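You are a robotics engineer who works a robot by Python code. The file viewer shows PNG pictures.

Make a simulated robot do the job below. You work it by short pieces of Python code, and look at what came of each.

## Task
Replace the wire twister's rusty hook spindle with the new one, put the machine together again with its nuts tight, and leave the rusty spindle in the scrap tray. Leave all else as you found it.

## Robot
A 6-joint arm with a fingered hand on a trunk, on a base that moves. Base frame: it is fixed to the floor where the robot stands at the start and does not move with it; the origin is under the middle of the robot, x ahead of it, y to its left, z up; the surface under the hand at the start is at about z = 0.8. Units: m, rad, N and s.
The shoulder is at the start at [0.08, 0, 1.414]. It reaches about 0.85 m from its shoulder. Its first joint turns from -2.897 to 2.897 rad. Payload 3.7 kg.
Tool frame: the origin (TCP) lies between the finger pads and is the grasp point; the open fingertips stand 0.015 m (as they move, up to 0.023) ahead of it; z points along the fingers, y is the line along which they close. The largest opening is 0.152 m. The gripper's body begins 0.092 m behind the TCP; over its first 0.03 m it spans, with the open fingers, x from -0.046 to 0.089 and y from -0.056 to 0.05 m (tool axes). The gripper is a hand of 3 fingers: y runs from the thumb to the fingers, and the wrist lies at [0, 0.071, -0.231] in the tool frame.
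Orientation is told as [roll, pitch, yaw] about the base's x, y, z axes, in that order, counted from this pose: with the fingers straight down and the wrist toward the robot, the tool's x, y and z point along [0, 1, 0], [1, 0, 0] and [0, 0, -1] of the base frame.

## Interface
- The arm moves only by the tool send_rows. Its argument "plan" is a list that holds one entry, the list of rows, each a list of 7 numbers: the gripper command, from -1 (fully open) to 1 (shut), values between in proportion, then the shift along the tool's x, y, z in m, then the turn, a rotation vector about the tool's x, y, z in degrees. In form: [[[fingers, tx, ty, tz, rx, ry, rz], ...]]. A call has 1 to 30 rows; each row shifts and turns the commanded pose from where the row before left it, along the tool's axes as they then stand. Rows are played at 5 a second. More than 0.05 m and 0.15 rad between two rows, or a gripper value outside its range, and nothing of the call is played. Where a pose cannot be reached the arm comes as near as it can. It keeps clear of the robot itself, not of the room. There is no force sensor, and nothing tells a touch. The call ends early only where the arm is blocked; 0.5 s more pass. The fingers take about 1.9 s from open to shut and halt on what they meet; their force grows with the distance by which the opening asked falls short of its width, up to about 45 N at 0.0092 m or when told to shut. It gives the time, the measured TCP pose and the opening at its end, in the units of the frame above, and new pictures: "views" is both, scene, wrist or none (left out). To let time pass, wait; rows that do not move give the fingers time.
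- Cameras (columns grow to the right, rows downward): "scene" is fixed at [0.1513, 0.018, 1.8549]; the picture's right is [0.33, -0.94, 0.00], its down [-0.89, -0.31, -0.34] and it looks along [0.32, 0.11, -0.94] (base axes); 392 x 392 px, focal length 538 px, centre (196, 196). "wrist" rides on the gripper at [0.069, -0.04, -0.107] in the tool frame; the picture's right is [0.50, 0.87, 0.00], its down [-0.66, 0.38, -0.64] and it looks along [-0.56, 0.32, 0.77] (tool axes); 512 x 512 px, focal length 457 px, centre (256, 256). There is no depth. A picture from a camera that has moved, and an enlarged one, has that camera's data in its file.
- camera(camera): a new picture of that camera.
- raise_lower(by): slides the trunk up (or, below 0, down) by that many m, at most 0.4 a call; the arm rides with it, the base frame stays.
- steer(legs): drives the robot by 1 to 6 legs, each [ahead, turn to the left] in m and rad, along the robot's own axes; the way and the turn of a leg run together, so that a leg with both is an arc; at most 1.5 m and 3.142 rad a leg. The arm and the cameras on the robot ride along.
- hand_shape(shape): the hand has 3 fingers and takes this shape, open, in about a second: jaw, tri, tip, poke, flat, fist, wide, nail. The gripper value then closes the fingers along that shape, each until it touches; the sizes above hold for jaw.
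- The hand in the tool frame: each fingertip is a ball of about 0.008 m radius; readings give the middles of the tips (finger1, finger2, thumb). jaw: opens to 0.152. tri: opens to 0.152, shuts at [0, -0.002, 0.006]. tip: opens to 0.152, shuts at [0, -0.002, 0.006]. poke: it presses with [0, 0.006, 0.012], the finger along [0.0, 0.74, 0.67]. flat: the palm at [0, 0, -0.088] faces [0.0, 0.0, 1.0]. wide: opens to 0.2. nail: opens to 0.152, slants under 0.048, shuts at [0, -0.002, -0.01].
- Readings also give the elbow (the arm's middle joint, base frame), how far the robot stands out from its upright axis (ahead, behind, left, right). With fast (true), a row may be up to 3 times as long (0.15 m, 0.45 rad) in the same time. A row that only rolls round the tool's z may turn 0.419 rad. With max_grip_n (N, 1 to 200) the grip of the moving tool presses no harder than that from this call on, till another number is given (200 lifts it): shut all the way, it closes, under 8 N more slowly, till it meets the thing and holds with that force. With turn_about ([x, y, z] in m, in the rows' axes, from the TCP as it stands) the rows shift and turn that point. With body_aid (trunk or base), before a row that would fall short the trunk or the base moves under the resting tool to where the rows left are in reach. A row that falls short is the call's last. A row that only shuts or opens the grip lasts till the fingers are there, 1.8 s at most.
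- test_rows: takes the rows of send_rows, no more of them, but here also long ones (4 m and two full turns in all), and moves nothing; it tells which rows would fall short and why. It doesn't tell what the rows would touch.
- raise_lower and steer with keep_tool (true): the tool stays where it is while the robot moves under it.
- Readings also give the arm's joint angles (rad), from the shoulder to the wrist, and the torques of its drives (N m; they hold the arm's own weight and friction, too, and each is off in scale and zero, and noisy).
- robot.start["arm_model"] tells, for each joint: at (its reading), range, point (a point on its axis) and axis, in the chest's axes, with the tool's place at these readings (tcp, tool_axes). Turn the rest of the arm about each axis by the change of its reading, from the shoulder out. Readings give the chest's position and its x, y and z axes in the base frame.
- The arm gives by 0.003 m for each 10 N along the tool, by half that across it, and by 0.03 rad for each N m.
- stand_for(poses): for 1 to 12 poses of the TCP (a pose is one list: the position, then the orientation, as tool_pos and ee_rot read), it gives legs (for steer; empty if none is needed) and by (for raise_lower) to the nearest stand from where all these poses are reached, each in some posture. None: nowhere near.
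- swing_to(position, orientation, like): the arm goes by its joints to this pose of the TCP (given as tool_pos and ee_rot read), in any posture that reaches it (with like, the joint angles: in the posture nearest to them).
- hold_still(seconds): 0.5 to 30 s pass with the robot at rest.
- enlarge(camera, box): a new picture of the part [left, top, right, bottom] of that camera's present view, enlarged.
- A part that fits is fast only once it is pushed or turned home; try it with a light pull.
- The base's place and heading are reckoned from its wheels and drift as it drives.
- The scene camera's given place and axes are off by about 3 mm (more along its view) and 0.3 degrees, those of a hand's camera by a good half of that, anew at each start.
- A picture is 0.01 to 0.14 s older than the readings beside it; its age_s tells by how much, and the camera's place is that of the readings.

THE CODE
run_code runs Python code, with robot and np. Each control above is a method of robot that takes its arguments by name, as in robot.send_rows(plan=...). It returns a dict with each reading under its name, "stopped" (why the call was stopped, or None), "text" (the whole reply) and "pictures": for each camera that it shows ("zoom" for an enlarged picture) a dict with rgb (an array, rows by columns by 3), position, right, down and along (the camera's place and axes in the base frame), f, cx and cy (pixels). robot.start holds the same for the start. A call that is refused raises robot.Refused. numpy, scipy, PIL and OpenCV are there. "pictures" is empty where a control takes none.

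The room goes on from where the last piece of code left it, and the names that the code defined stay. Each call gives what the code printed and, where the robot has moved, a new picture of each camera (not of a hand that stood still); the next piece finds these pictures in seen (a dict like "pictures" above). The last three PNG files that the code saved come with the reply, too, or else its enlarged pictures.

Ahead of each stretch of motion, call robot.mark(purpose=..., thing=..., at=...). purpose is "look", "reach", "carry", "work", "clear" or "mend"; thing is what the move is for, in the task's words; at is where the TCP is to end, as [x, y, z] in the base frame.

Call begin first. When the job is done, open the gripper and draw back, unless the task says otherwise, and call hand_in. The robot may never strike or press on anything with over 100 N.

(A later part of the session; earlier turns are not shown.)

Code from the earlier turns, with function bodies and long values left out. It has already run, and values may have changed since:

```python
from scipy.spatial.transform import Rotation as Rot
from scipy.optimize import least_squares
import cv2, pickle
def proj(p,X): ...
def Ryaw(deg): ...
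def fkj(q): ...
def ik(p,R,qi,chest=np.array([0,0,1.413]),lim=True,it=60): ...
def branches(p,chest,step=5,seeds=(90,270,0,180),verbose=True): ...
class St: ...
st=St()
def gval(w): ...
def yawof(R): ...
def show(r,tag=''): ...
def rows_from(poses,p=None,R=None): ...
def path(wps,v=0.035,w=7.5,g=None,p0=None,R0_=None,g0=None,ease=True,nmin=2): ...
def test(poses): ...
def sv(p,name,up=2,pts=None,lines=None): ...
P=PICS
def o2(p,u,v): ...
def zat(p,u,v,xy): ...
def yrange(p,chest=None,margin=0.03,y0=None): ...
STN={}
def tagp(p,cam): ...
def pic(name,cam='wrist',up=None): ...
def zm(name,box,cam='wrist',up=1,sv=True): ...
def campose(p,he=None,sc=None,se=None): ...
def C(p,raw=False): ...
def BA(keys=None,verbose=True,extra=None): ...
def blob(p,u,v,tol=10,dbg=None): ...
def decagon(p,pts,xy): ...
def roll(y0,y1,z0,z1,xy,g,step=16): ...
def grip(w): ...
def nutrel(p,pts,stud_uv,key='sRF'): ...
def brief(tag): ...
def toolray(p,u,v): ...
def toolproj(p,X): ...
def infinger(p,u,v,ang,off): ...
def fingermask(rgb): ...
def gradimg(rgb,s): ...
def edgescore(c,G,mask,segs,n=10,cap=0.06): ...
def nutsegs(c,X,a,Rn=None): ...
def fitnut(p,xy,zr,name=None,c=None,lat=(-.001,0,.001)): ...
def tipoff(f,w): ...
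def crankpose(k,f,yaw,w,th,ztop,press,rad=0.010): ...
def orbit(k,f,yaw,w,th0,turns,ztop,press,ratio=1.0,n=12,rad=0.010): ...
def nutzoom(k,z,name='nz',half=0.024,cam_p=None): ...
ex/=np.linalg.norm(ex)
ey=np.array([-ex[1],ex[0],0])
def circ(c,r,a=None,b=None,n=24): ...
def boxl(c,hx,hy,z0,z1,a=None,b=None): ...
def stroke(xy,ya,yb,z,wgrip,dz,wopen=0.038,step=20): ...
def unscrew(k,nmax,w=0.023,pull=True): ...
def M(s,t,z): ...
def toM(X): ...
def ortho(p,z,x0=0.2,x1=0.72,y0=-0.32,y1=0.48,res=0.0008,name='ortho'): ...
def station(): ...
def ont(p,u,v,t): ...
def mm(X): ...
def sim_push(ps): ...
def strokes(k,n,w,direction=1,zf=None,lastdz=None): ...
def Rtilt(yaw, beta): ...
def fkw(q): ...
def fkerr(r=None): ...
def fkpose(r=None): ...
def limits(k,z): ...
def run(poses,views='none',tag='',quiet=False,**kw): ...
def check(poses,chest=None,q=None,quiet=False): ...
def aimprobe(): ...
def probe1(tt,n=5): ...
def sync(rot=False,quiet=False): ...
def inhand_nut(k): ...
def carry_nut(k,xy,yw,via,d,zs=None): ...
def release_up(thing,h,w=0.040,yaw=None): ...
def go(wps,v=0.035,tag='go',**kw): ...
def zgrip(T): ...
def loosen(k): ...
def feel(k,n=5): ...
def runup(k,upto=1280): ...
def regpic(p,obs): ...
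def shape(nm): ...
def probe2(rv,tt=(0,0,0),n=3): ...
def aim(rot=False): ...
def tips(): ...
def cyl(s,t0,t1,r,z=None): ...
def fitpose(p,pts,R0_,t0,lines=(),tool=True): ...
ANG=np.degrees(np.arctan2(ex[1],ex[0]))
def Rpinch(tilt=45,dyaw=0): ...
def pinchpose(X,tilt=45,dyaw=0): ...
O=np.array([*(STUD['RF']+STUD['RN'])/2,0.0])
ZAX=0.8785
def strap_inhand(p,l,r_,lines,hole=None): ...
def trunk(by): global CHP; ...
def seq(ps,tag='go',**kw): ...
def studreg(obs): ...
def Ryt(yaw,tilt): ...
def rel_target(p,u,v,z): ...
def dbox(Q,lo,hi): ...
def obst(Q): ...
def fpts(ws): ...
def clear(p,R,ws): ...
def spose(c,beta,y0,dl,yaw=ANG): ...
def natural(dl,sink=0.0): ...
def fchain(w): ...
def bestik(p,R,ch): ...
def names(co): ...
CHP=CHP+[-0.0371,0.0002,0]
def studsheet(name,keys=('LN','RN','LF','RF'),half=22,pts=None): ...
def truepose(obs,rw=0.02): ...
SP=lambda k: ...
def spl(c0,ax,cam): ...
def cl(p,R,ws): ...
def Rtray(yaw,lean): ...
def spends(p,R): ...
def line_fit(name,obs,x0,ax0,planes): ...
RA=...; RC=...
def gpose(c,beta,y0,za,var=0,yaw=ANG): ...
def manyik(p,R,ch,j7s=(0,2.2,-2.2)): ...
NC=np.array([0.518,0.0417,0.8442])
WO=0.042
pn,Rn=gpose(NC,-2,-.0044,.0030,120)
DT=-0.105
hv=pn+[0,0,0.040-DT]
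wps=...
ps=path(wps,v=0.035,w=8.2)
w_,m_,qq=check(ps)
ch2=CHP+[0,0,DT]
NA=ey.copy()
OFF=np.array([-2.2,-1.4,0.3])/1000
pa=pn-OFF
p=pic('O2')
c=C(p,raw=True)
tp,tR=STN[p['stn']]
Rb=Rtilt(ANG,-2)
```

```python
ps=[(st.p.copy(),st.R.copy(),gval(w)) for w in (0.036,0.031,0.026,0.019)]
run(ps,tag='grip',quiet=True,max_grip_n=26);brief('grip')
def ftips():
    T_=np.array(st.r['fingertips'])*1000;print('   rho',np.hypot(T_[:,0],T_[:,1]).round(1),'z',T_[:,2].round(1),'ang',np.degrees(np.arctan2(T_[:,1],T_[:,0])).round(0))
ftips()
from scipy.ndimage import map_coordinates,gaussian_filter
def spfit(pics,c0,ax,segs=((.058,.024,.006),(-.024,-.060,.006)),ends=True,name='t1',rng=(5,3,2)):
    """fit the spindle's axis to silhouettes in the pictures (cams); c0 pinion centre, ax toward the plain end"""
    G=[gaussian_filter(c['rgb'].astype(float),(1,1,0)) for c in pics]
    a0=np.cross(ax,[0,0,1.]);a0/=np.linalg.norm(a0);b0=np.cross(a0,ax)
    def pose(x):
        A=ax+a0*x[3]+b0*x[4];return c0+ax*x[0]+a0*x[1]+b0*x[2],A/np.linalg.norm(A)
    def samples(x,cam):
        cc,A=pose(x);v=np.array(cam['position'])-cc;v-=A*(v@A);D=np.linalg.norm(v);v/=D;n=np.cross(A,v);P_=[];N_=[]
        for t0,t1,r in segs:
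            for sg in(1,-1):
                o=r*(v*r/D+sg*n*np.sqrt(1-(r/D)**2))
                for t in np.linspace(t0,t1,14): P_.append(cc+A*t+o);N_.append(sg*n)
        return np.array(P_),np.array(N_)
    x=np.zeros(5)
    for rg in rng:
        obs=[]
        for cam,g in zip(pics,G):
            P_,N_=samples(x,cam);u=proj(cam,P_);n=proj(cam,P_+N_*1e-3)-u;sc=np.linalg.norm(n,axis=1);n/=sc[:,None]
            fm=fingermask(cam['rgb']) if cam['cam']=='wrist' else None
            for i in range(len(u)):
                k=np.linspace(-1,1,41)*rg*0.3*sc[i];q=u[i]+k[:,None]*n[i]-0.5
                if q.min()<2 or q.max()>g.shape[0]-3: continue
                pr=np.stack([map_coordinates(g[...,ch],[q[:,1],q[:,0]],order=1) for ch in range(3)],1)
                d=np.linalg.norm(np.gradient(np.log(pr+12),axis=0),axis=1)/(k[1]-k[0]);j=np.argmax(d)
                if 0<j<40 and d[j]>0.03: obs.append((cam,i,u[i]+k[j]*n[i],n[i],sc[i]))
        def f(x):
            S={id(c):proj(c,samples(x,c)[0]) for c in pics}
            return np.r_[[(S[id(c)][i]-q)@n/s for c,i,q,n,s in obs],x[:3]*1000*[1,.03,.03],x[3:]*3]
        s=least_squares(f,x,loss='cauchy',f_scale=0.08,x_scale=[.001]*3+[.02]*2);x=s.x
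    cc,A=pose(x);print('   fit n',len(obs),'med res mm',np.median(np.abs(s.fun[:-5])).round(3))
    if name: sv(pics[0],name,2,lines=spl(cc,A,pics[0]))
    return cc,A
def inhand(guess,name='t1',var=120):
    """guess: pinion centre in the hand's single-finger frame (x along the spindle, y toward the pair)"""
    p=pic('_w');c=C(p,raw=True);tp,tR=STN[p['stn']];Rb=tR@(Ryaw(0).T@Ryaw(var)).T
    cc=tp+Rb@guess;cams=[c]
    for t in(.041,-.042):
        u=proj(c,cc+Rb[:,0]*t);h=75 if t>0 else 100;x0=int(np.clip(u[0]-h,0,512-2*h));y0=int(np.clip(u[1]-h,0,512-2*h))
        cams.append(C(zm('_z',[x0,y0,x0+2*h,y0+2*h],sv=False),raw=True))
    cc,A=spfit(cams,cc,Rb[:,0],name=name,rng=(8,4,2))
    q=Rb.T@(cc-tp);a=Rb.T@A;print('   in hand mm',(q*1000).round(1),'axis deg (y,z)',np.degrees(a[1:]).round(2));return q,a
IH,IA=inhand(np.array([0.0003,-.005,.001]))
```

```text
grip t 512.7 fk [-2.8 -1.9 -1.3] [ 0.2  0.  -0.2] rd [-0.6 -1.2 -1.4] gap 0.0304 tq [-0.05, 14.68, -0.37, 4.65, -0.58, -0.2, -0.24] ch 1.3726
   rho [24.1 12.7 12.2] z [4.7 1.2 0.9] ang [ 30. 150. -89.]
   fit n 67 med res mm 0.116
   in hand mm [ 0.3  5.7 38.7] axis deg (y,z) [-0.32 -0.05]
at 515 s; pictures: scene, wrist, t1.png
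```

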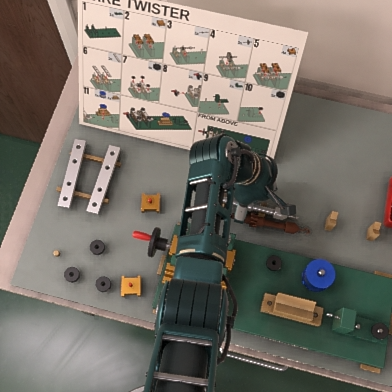

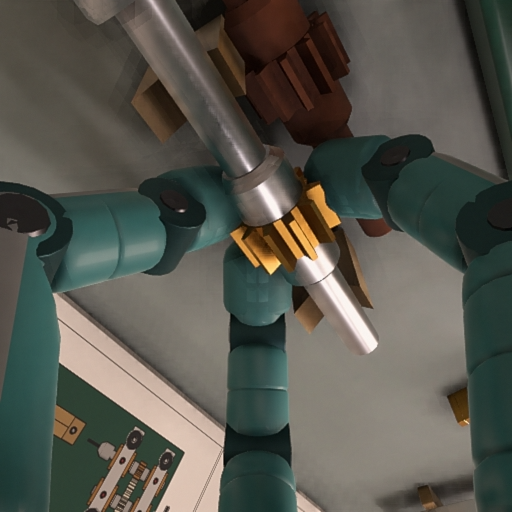

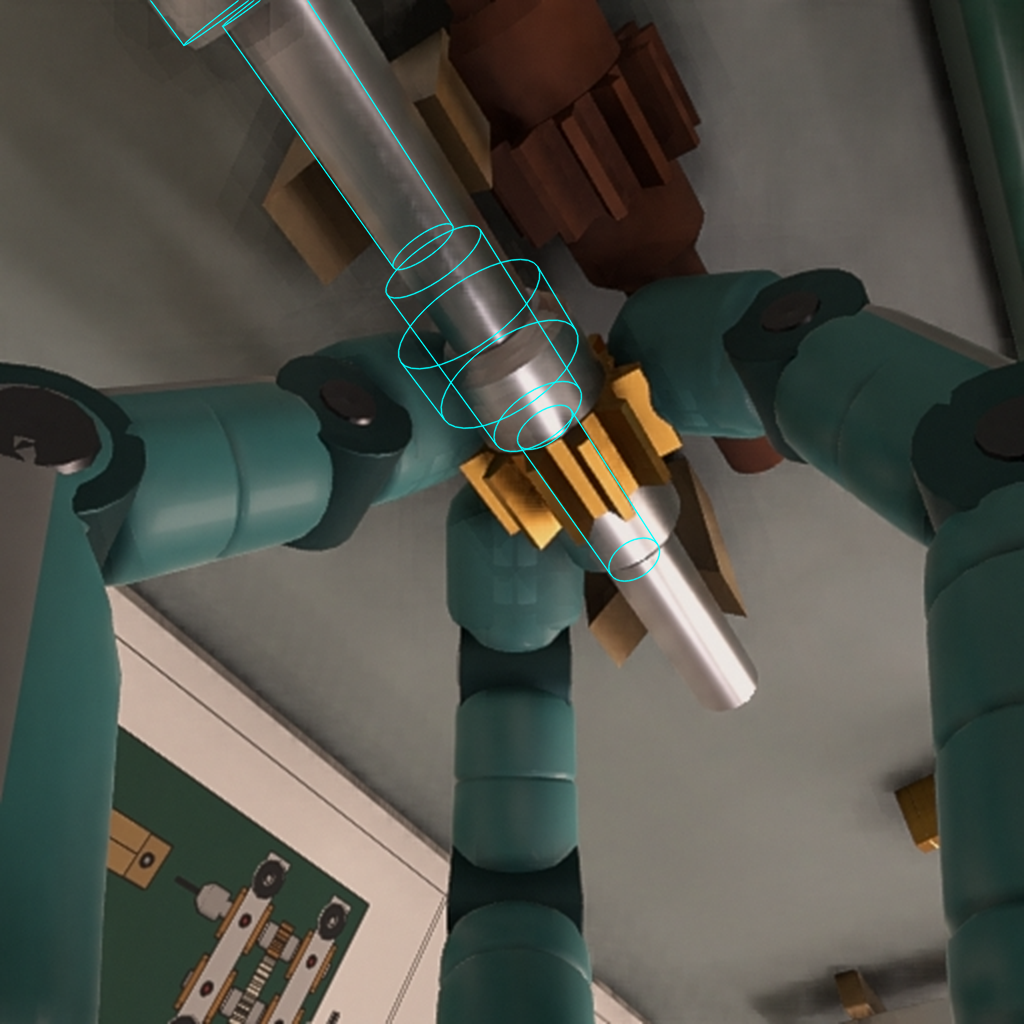

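```python
za=zm('O3a',[100,0,320,220],up=2);zb=zm('O3b',[270,230,400,360],up=2)
```

```text
at 521 s; pictures: O3a.png, O3b.png
```

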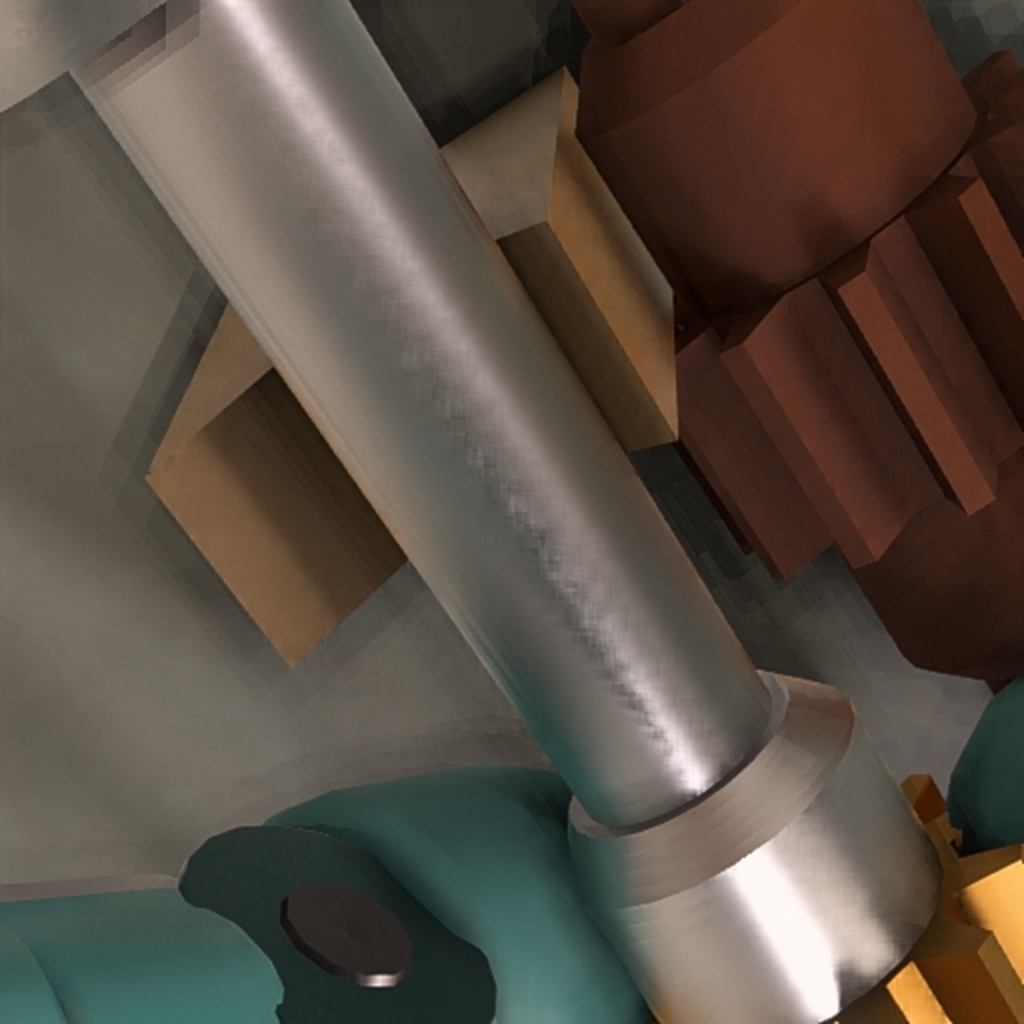

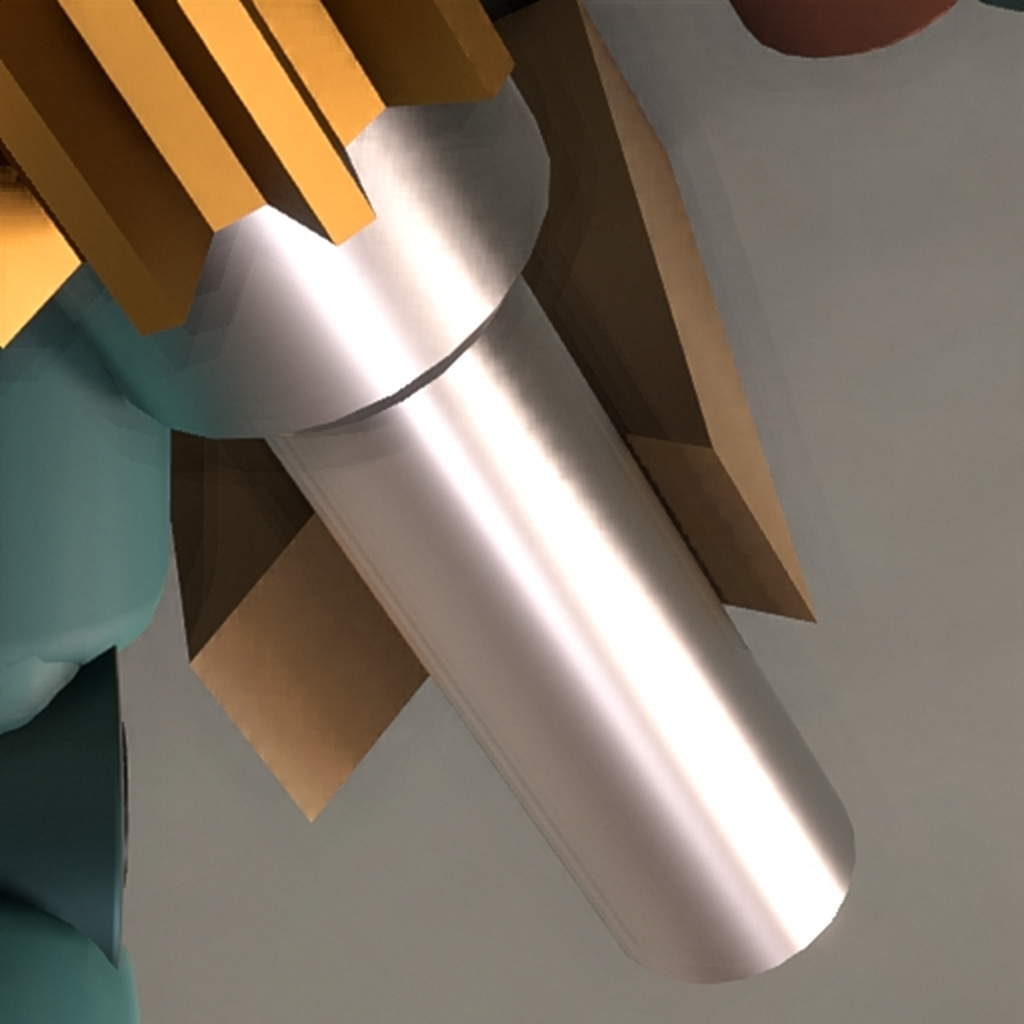

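```python
VR=Ryaw(0).T@Ryaw(120)
def spman(sil,cir,g=(0,-.008,0),VRm=None):
    """sil: (pic,u,v,r); cir: (pic,u,v,t,r); pixel coords at 2x. pose in the single-finger frame"""
    VRm=VR if VRm is None else VRm
    def rays(pp,u,v):
        o,d=toolray(pp,u/2,v/2);return VRm@o,VRm@d/np.linalg.norm(d)
    S=[(rays(pp,u,v),r) for pp,u,v,r in sil];Cc=[(rays(pp,u,v),t,r) for pp,u,v,t,r in cir]
    def f(x):
        A=np.array([1,x[3],x[4]]);A/=np.linalg.norm(A);res=[]
        for (o,d),r in S:
            n=np.cross(d,A);n/=np.linalg.norm(n);res.append(abs((o-x[:3])@n)-r)
        for (o,d),t,r in Cc:
            a=np.cross(A,[0,0,1.]);a/=np.linalg.norm(a);Q=circ(x[:3]+A*t,r,a,np.cross(A,a),720)-o
            res.append(0.5*np.linalg.norm(np.cross(Q,d),axis=1).min())
        return np.array(res)*1000
    s=least_squares(f,np.r_[g,0,0],x_scale=[.001]*3+[.02]*2,diff_step=None);A=np.array([1,s.x[3],s.x[4]]);A/=np.linalg.norm(A)
    print('in hand mm',(s.x[:3]*1000).round(1),'axis deg (y,z)',np.degrees(s.x[3:]).round(2),'res',np.abs(s.fun).max().round(2));return s.x[:3],A
sil=[(za,u,v,.006) for u,v in((70,75),(275,368),(408,560),(575,792),(350,0),(441,148),(629,452),(757,672))]+[(zb,u,v,.006) for u,v in((268,440),(430,675),(620,945),(524,275),(725,604),(848,815))]
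cir=[(za,u,v,-.018,.0095) for u,v in((770,838),(690,888),(835,770))]+[(zb,u,v,.018,.0095) for u,v in((525,270),(480,326),(400,390),(300,430))]
IH,IA=spman(sil,cir)
p=pic('O4');c=C(p,raw=True);tp,tR=STN[p['stn']];Rb=tR@VR.T
print('world',mm(tp+Rb@IH),'was',mm(NC));sv(c,'t1',2,lines=spl(tp+Rb@IH,Rb@IA,c))
```

```text
in hand mm [-0.5 -8.5 -1.5] axis deg (y,z) [0.25 0.69] res 0.15
world [149.5 -11.5 847.4] was [153.8 -10.7 844.2]
at 525 s; pictures: t1.png
```

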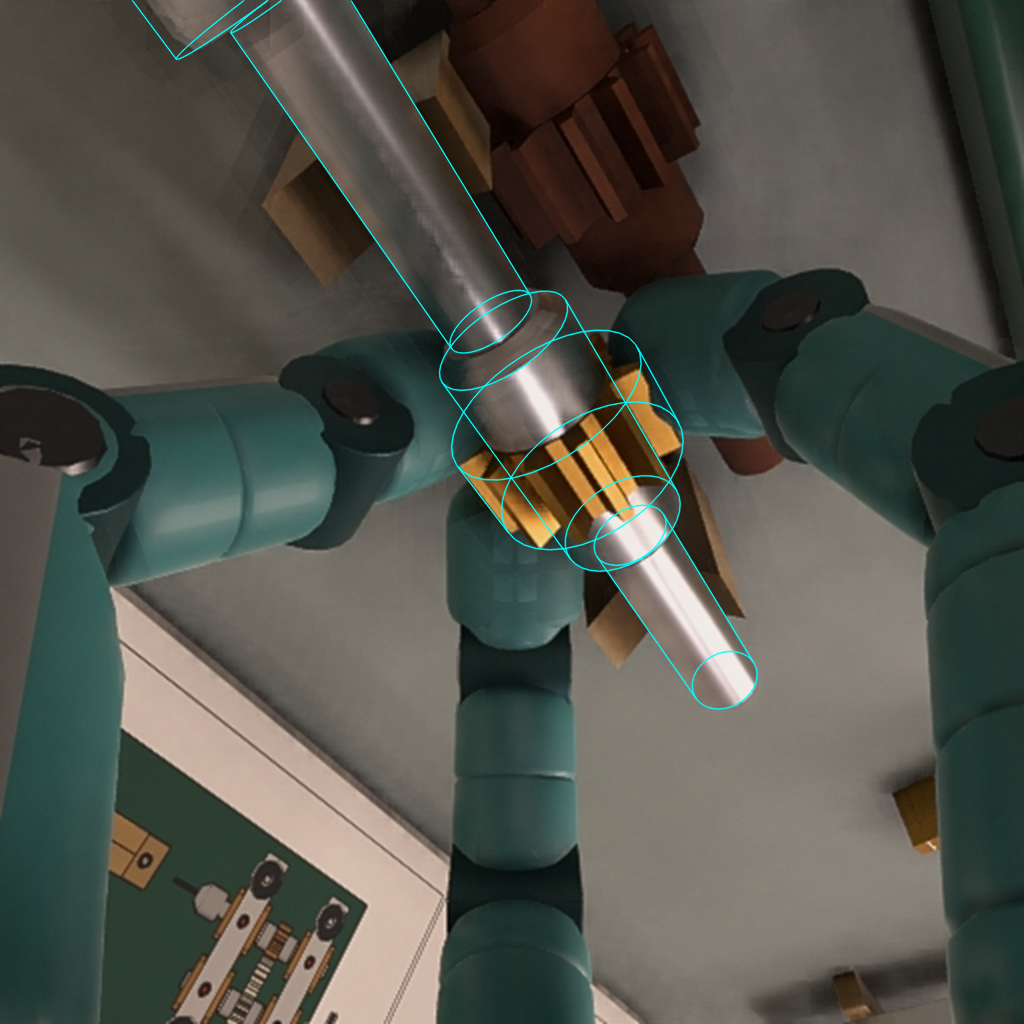

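```python
sync()
robot.mark(purpose='carry',thing='new hook spindle',at=list(M(-.0195,.040,.887)))
run(path([(st.p+[0,0,0.012],None)],v=0.005,ease=False),quiet=True);brief('lift');ftips()
za=zm('O5a',[100,0,320,220],up=2);zb=zm('O5b',[270,230,400,360],up=2)
```

```text
sync [ 0.1  0.1 -0.1] 
lift t 531.5 fk [-3.2 -0.7 -1. ] [ 0.3  0.  -0.1] rd [-0.2 -2.1 -2.6] gap 0.0291 tq [-0.04, 15.84, -0.61, 5.79, -0.61, 0.15, -0.11] ch 1.3726
   rho [24.1 12.  13.1] z [4.7 1.2 2.5] ang [ 30. 150. -90.]
at 532 s; pictures: scene, wrist, O5a.png, O5b.png
```

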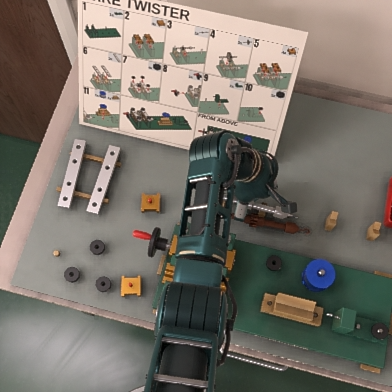

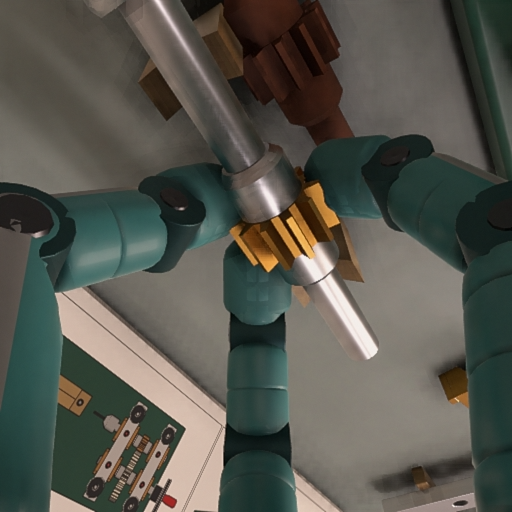

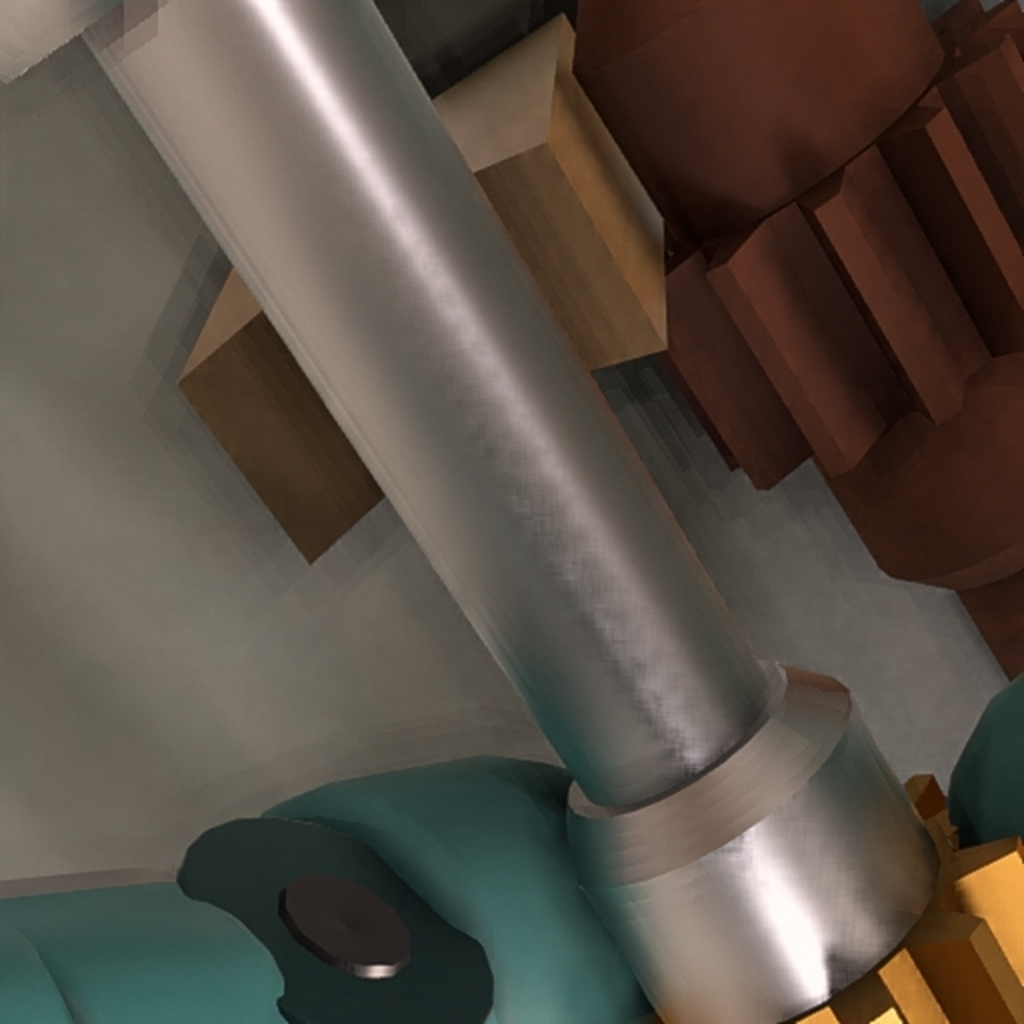

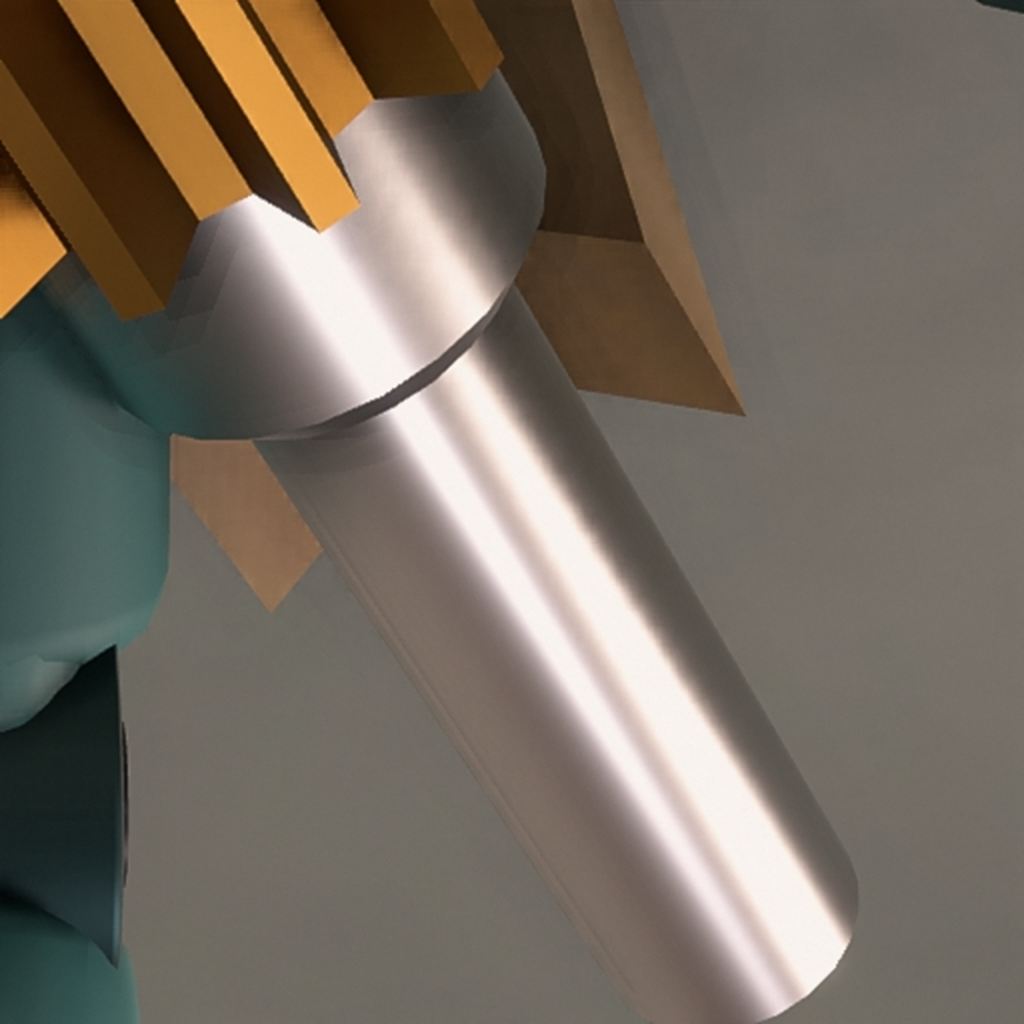

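```python
sil=[(za,u,v,.006) for u,v in((85,35),(262,311),(385,495),(572,778),(374,0),(474,172),(591,371),(760,662))]+[(zb,u,v,.006) for u,v in((255,442),(323,549),(615,992),(515,288),(577,388),(852,872))]
cir=[(za,u,v,-.018,.0095) for u,v in((750,828),(672,868),(830,750))]+[(zb,u,v,.018,.0095) for u,v in((520,270),(470,330),(390,392),(290,433))]
IH,IA=spman(sil,cir)
zb2=zm('O6b',[270,230,400,360],up=2)
def shiftpx(a,b,box):
    g=lambda p:cv2.cvtColor(p['rgb'],cv2.COLOR_RGB2GRAY)[box[1]:box[3],box[0]:box[2]].astype(np.float32)
    return cv2.phaseCorrelate(g(a),g(b),cv2.createHanningWindow((box[2]-box[0],box[3]-box[1]),cv2.CV_32F))
print(shiftpx(zb,zb2,(280,350,460,512)))
```

```text
in hand mm [-0.6 -8.3 -0.9] axis deg (y,z) [ 0.48 -2.58] res 0.19
((0.017415824831559235, -0.054860208176577885), 1.0084478428007317)
at 532 s; pictures: O6b.png
```

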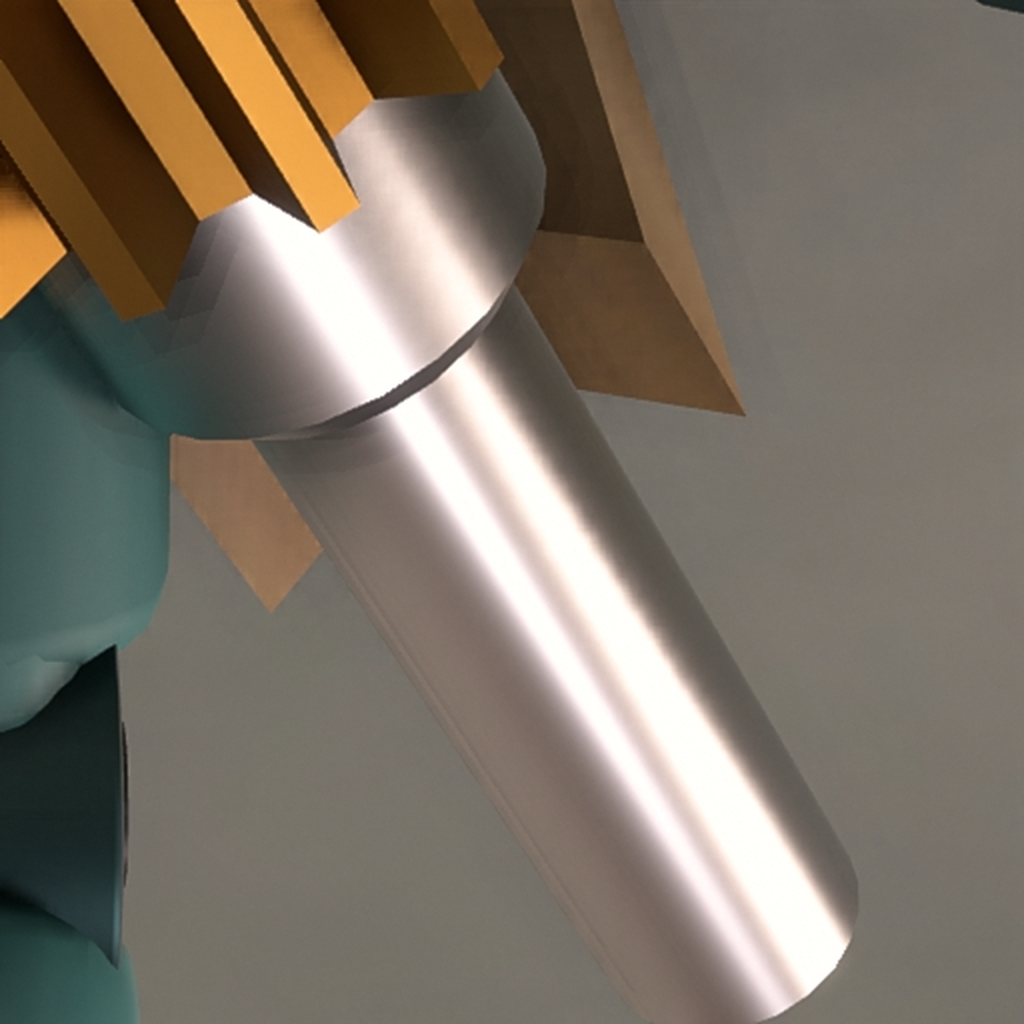

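```python
BI=62
def ipose(c,beta,ih=None,ia=None):
    """hand pose that puts the pinion centre at c with the axis along the machine's"""
    ih=IH if ih is None else ih;Rb=Rtilt(ANG,beta)
    if ia is not None:
        a=Rb@ia;k=np.cross(a,ey);Rb=Rot.from_rotvec(k).as_matrix()@Rb
    return np.array(c)-Rb@ih,Rb@VR
SEAT=M(-.025,.040,ZAX)
x0=st.p+[0,0,0.105];ch2=CHP+[0,0,0.105]
q1,e=ik(x0,st.R,np.array(st.r['joint angles']),ch2)
wps=[ipose(M(.100,.005,.975),18),ipose(M(.030,.030,.975),44),ipose(M(-.018,.040,.955),58),ipose(SEAT+[0,0,.042],BI)]
ps=path(wps,v=0.022,w=5,p0=x0);print(len(ps))
WS=(.032,.012,.012)
for i in range(0,len(ps),2):
    p,R,g=ps[i];Rb=R@VR.T;Q=np.array([mm(p+Rb@(IH+IA*t)) for t in np.linspace(.061,-.114,30)])
    print(i,check(ps[:i+1],chest=ch2,q=q1,quiet=True)[2].round(2),mm(p+Rb@IH),'fingers',min(clear(p,R,WS).values()),'spindle',round(min(v.min() for v in obst(Q).values())-14.5,1))
w_,m_,qq=check(ps,chest=ch2,q=q1)
for h in(.02,.01,.005,.003,0):
    p,R=ipose(SEAT+[0,0,h],BI);print(h,cl(p,R,(.030,.028,.028)),cl(p,R,WS),ik(p,R,qq,ch2)[0].round(2))
```

```text
15
0 [-0.21  0.64  0.    0.95 -0.66 -1.33 -1.89] [146.1  -8.3 966.7] fingers 64.5 spindle 80.3
2 [-0.24  0.41  0.    1.34 -0.69 -1.35 -1.87] [120.8  -1.3 972.7] fingers 47.5 spindle 62.3
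4 [-0.29  0.23  0.    1.59 -0.76 -1.29 -1.76] [ 95.1   6.6 975.1] fingers 34.0 spindle 46.8
6 [-0.36  0.06  0.    1.73 -0.87 -1.2  -1.57] [ 70.1  16.2 975.6] fingers 29.7 spindle 37.8
8 [-0.45 -0.09  0.    1.8  -1.05 -1.13 -1.31] [ 43.9  25.9 975.4] fingers 32.2 spindle 37.3
10 [-0.58 -0.22  0.    1.79 -1.28 -1.12 -0.96] [ 11.4  34.4 971.5] fingers 28.3 spindle 40.1
12 [-0.73 -0.3   0.    1.65 -1.51 -1.23 -0.55] [-18.9  40.1 953.4] fingers 24.1 spindle 31.6
14 [-0.77 -0.26  0.    1.43 -1.61 -1.28 -0.3 ] [-25.   40.  920.5] fingers 7.9 spindle 11.0
  check: n 15 worst 0.0 margin 0.655 max dq 0.23 end q [-0.77 -0.26  0.    1.43 -1.61 -1.28 -0.3 ]
0.02 {'gear': 2.6} {'gear': 0.5} [-0.77 -0.22  0.    1.3  -1.64 -1.28 -0.2 ]
0.01 {'cpill': 2.7, 'gear': 3.2} {'cpill': 5.4, 'stud': 2.8, 'gear': -3.4} [-0.77 -0.2   0.    1.23 -1.65 -1.28 -0.16]
0.005 {'cpill': -1.0, 'stud': 3.2, 'gear': 2.9} {'cpill': 2.9, 'stud': -1.2, 'gear': -4.0} [-0.77 -0.19  0.    1.2  -1.66 -1.29 -0.13]
0.003 {'cpill': -2.3, 'stud': 1.4, 'fcap': 5.6, 'gear': 2.9} {'cpill': 2.0, 'stud': -3.0, 'gear': -4.0} [-0.77 -0.19  0.    1.19 -1.66 -1.29 -0.12]
0 {'cpill': -4.1, 'stud': -1.1, 'low': 4.9, 'fcap': 5.5, 'gear': 2.9} {'cpill': 1.1, 'stud': -5.6, 'low': 3.5, 'gear': -4.0} [-0.77 -0.18  0.    1.17 -1.67 -1.29 -0.11]
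at 532 s; pictures: none, as the robot has not moved
```

```python
trunk(0.105);print(st.r['chest position'],st.r['trunk travel left (down, up)']);sync(True);ftips()
assert st.r['finger_gap']>0.025
ps=path(wps,v=0.018,w=4.2);seq(ps,'carry');ftips();sync(True)
za=zm('O7a',[100,0,320,220],up=2);zb=zm('O7b',[270,230,410,370],up=2)
z=zm('SM15',[150,220,275,345],'scene',up=2)
```

```text
trunk t 533.4 fk [-2.9 -0.8  0.1] [ 0.2 -0.  -0.1] rd [-1.  -1.1 -2.7] gap 0.0291 tq [0.34, 15.33, -0.32, 5.95, -0.53, 0.14, -0.24] ch 1.476
[-0.0846, 0.001, 1.476] [-0.837, 0.003]
   sync [-0.4  0.4 -0.6] [-0.   -0.05  0.01]
   rho [24.1 12.1 12.5] z [4.7 2.3 1.1] ang [ 30. 149. -91.]
  check: n 18 worst 0.0 margin 0.655 max dq 0.2 end q [-0.77 -0.26  0.    1.43 -1.61 -1.28 -0.3 ]
carry t 537.6 fk [-2.5 -1.4  1.1] [0.  0.  0.2] rd [-2.2 -2.9 -1.5] gap 0.0291 tq [-0.56, 2.91, -0.08, 5.29, -1.33, -0.61, 0.15] ch 1.476
   rho [24.1 13.1 11.7] z [4.7 0.7 1. ] ang [ 30. 153. -87.]
   sync [ 0.  -0.  -0.1] [ 0.04 -0.    0.06]
at 538 s; pictures: scene, wrist, O7a.png, O7b.png, SM15.png
```

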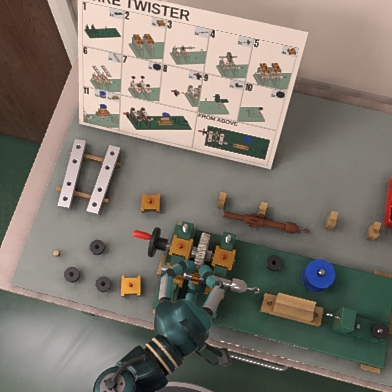

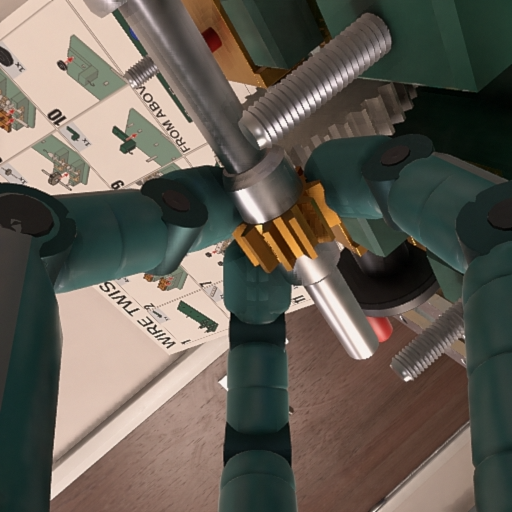

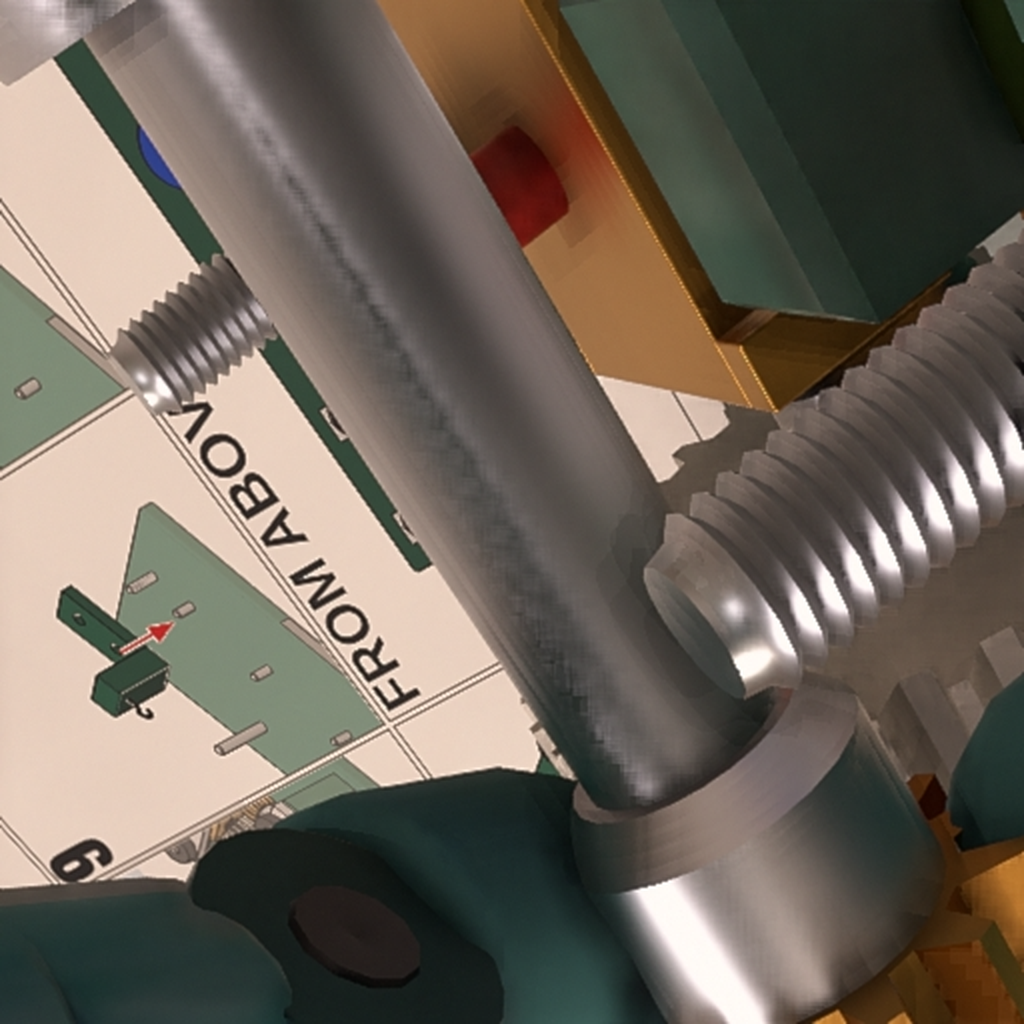

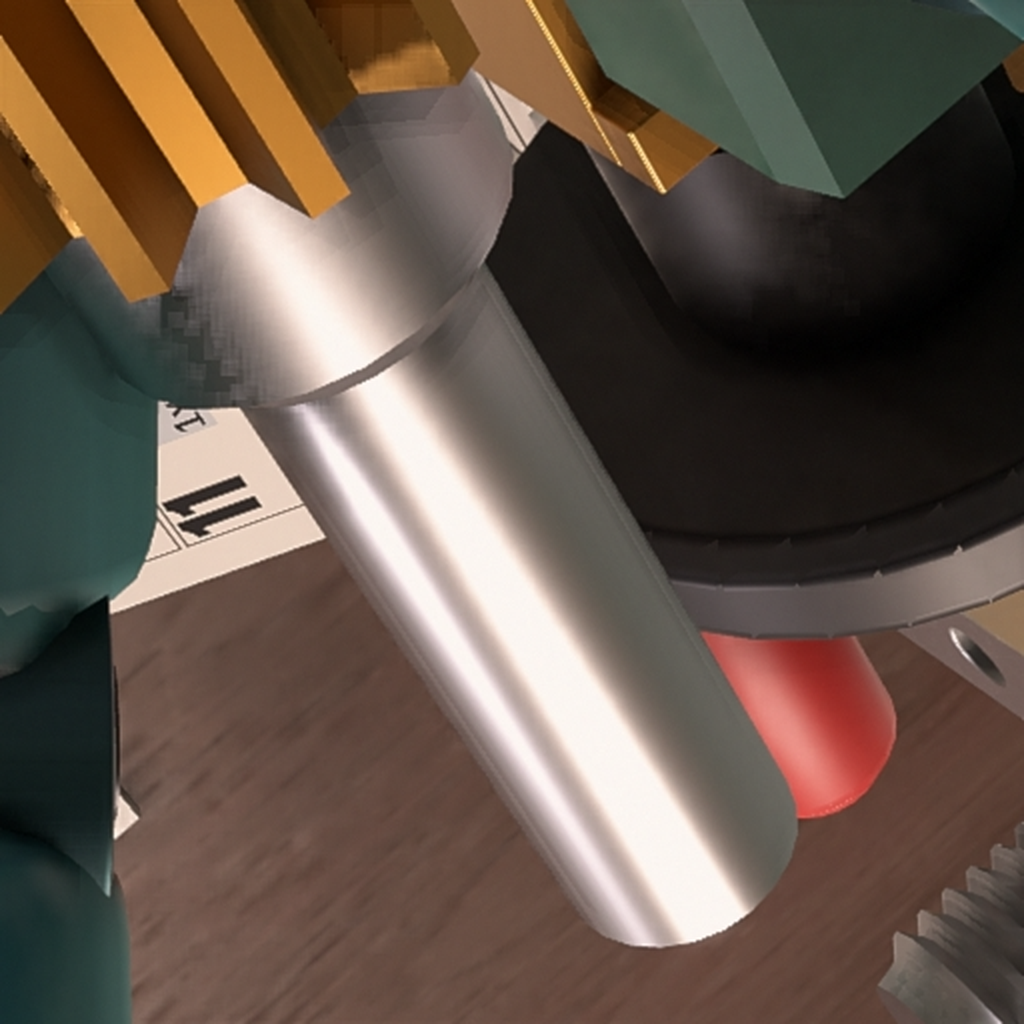

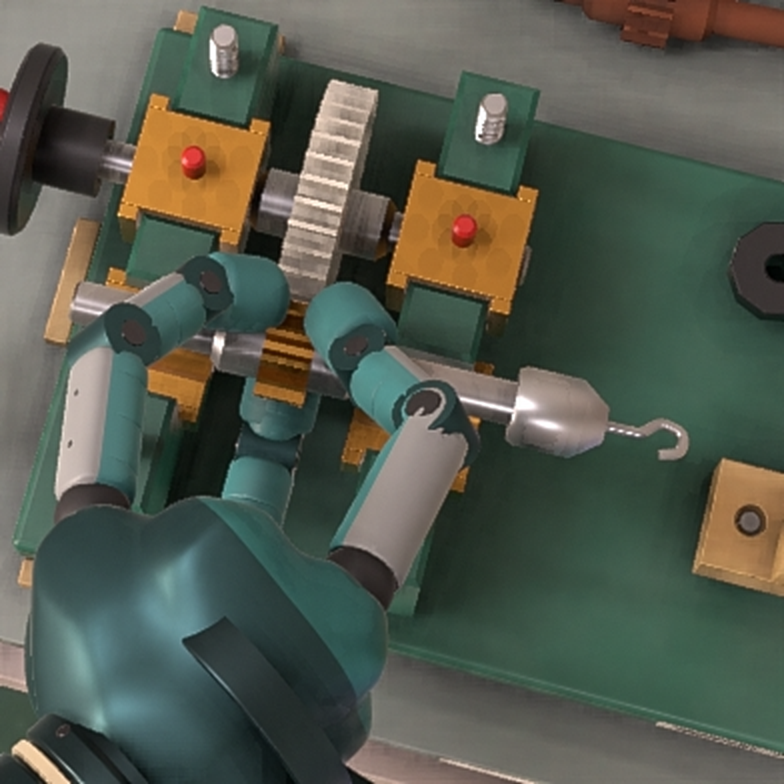

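```python
sil=[(za,u,v,.006) for u,v in((85,37),(235,265),(430,565),(575,783),(380,0),(470,160),(597,375),(665,490))]+[(zb,u,v,.006) for u,v in((242,409),(322,537),(590,922),(487,265),(650,535),(790,790))]
cir=[(za,u,v,-.018,.0095) for u,v in((640,887),(760,820),(845,745))]+[(zb,u,v,.018,.0095) for u,v in((490,255),(420,330),(330,385),(270,405))]
IH,IA=spman(sil,cir)
Z=studsheet('O8',keys=('LN','RN','RF'))
```

```text
in hand mm [-1.  -8.8 -1.8] axis deg (y,z) [ 0.55 -1.54] res 0.31
at 538 s; pictures: O8.png
```

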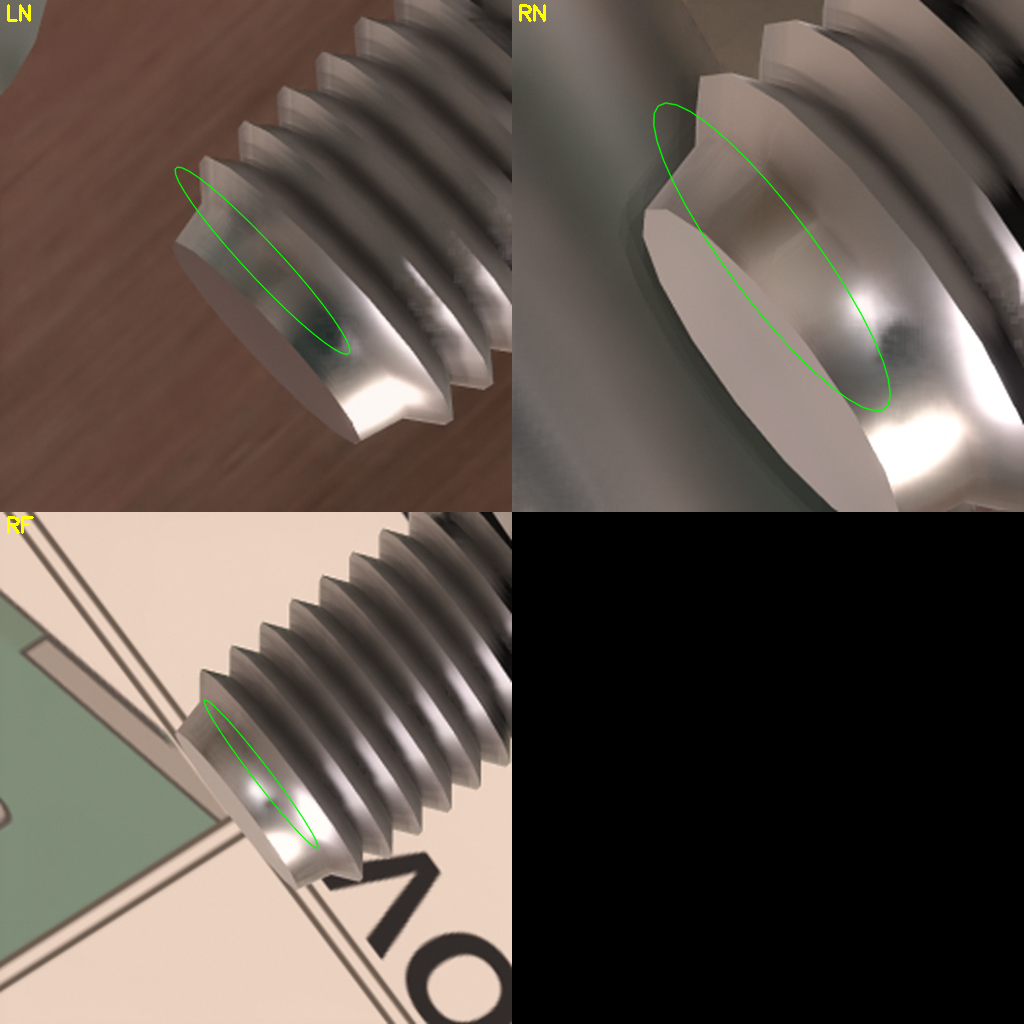

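```python
Tt,Rt=truepose([(Z['LN'],SP('LN'),267.5,342.5),(za,SP('RN'),694/2,632.5/2),(Z['RF'],SP('RF'),236.5,299.5)])
Rb=Rt@VR.T;cc=Tt+Rb@IH;A=Rb@IA
print('pinion',mm(cc),'axis (s,z) deg',np.degrees([A@ex,A[2]]).round(2),'at bearings',mm(cc+A*.04),mm(cc-A*.04))
cs=C(P['SM15']);sv(cs,'t1',2,lines=spl(cc,A,cs))
OFF=Tt-st.p;DR=Rt@st.R.T
# curled finger model
def fcurl(p,R):
    out=[]
    for i,a in enumerate(np.radians([30,150,270])):
        e=np.array([np.cos(a),np.sin(a),0]);ch=[(26.4,4.2),(40,-11),(54,-43),(55,-85)] if i==0 else [(14.6,0.5),(31,-13),(50,-43),(52,-85)]
        ch=np.array([e*r/1000+[0,0,z/1000] for r,z in ch]);out.append(np.vstack([np.linspace(ch[j],ch[j+1],12) for j in range(3)]))
    X=np.vstack(out)@R.T+p;Q=np.stack([(X-O)@ex,(X-O)@ey,X[:,2]],1)*1000
    return {k:float(round(v.min()-10.2,1)) for k,v in obst(Q).items() if v.min()<16}
for (u,v,ang) in ((175,200,270),(20,212,270)):
    o,d=toolray(p if False else za,0,0)
pw=pic('O9')
for (u,v,ang) in ((175,200,270),(22,212,270),(396,156,30),(508,218,30)):
    o,d=toolray(pw,u,v);e=np.array([np.cos(np.radians(ang)),np.sin(np.radians(ang)),0]);l=np.array([-e[1],e[0],0]);l=l*np.sign(l@o)
    X=o+(0.0095-o@l)/(d@l)*d;print(ang,'rho',round(X@e*1000,1),'z',round(X[2]*1000,1))
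for b in (58,60,62):
    for h in(.005,.003,0.001):
        p,R=ipose(SEAT+[0,0,h],b,ia=IA);print(b,h,fcurl(p,R))
```

```text
true-aim (s,t,z) mm [-0.9 -1.5 -0.6] rot deg [0.12 0.08 0.23] true-stn [ 1.5 -0.5 -1.4] res 0.1
pinion [-26.9  37.9 919.8] axis (s,z) deg [-1.4   1.37] at bearings [-27.9  77.9 920.7] [-25.9  -2.  918.8]
270 rho 27.3 z -18.4
270 rho 52.3 z -41.4
30 rho 41.9 z -11.0
30 rho 53.4 z -43.6
58 0.005 {'cpill': 4.0, 'stud': 5.8, 'gear': -4.0}
58 0.003 {'cpill': 2.9, 'stud': 4.1, 'gear': -4.3}
58 0.001 {'cpill': 2.1, 'stud': 2.5, 'low': 5.3, 'gear': -4.6}
60 0.005 {'cpill': 4.4, 'stud': 4.2, 'gear': -3.7}
60 0.003 {'cpill': 3.4, 'stud': 2.5, 'gear': -4.1}
60 0.001 {'cpill': 2.5, 'stud': 0.8, 'low': 5.6, 'gear': -4.4}
62 0.005 {'cpill': 4.8, 'stud': 2.6, 'gear': -3.3}
62 0.003 {'cpill': 3.8, 'stud': 0.9, 'gear': -3.8}
62 0.001 {'cpill': 3.0, 'stud': -0.9, 'gear': -4.2}
at 538 s; pictures: t1.png
```

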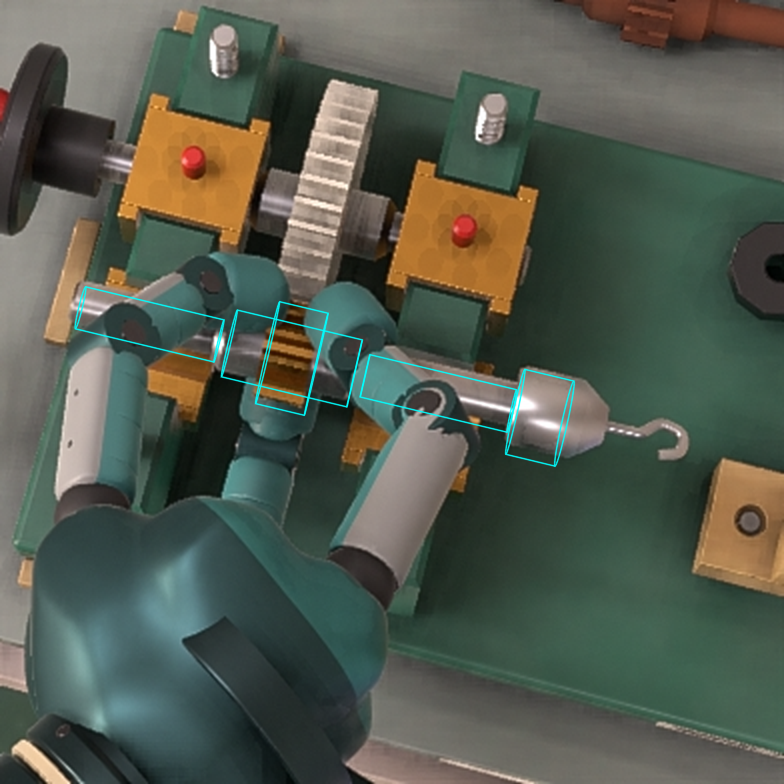

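```python
sa=zm('O10a',[158,255,208,305],'scene',up=2);sb=zm('O10b',[213,262,263,312],'scene',up=2)
```

```text
at 538 s; pictures: O10a.png, O10b.png
```

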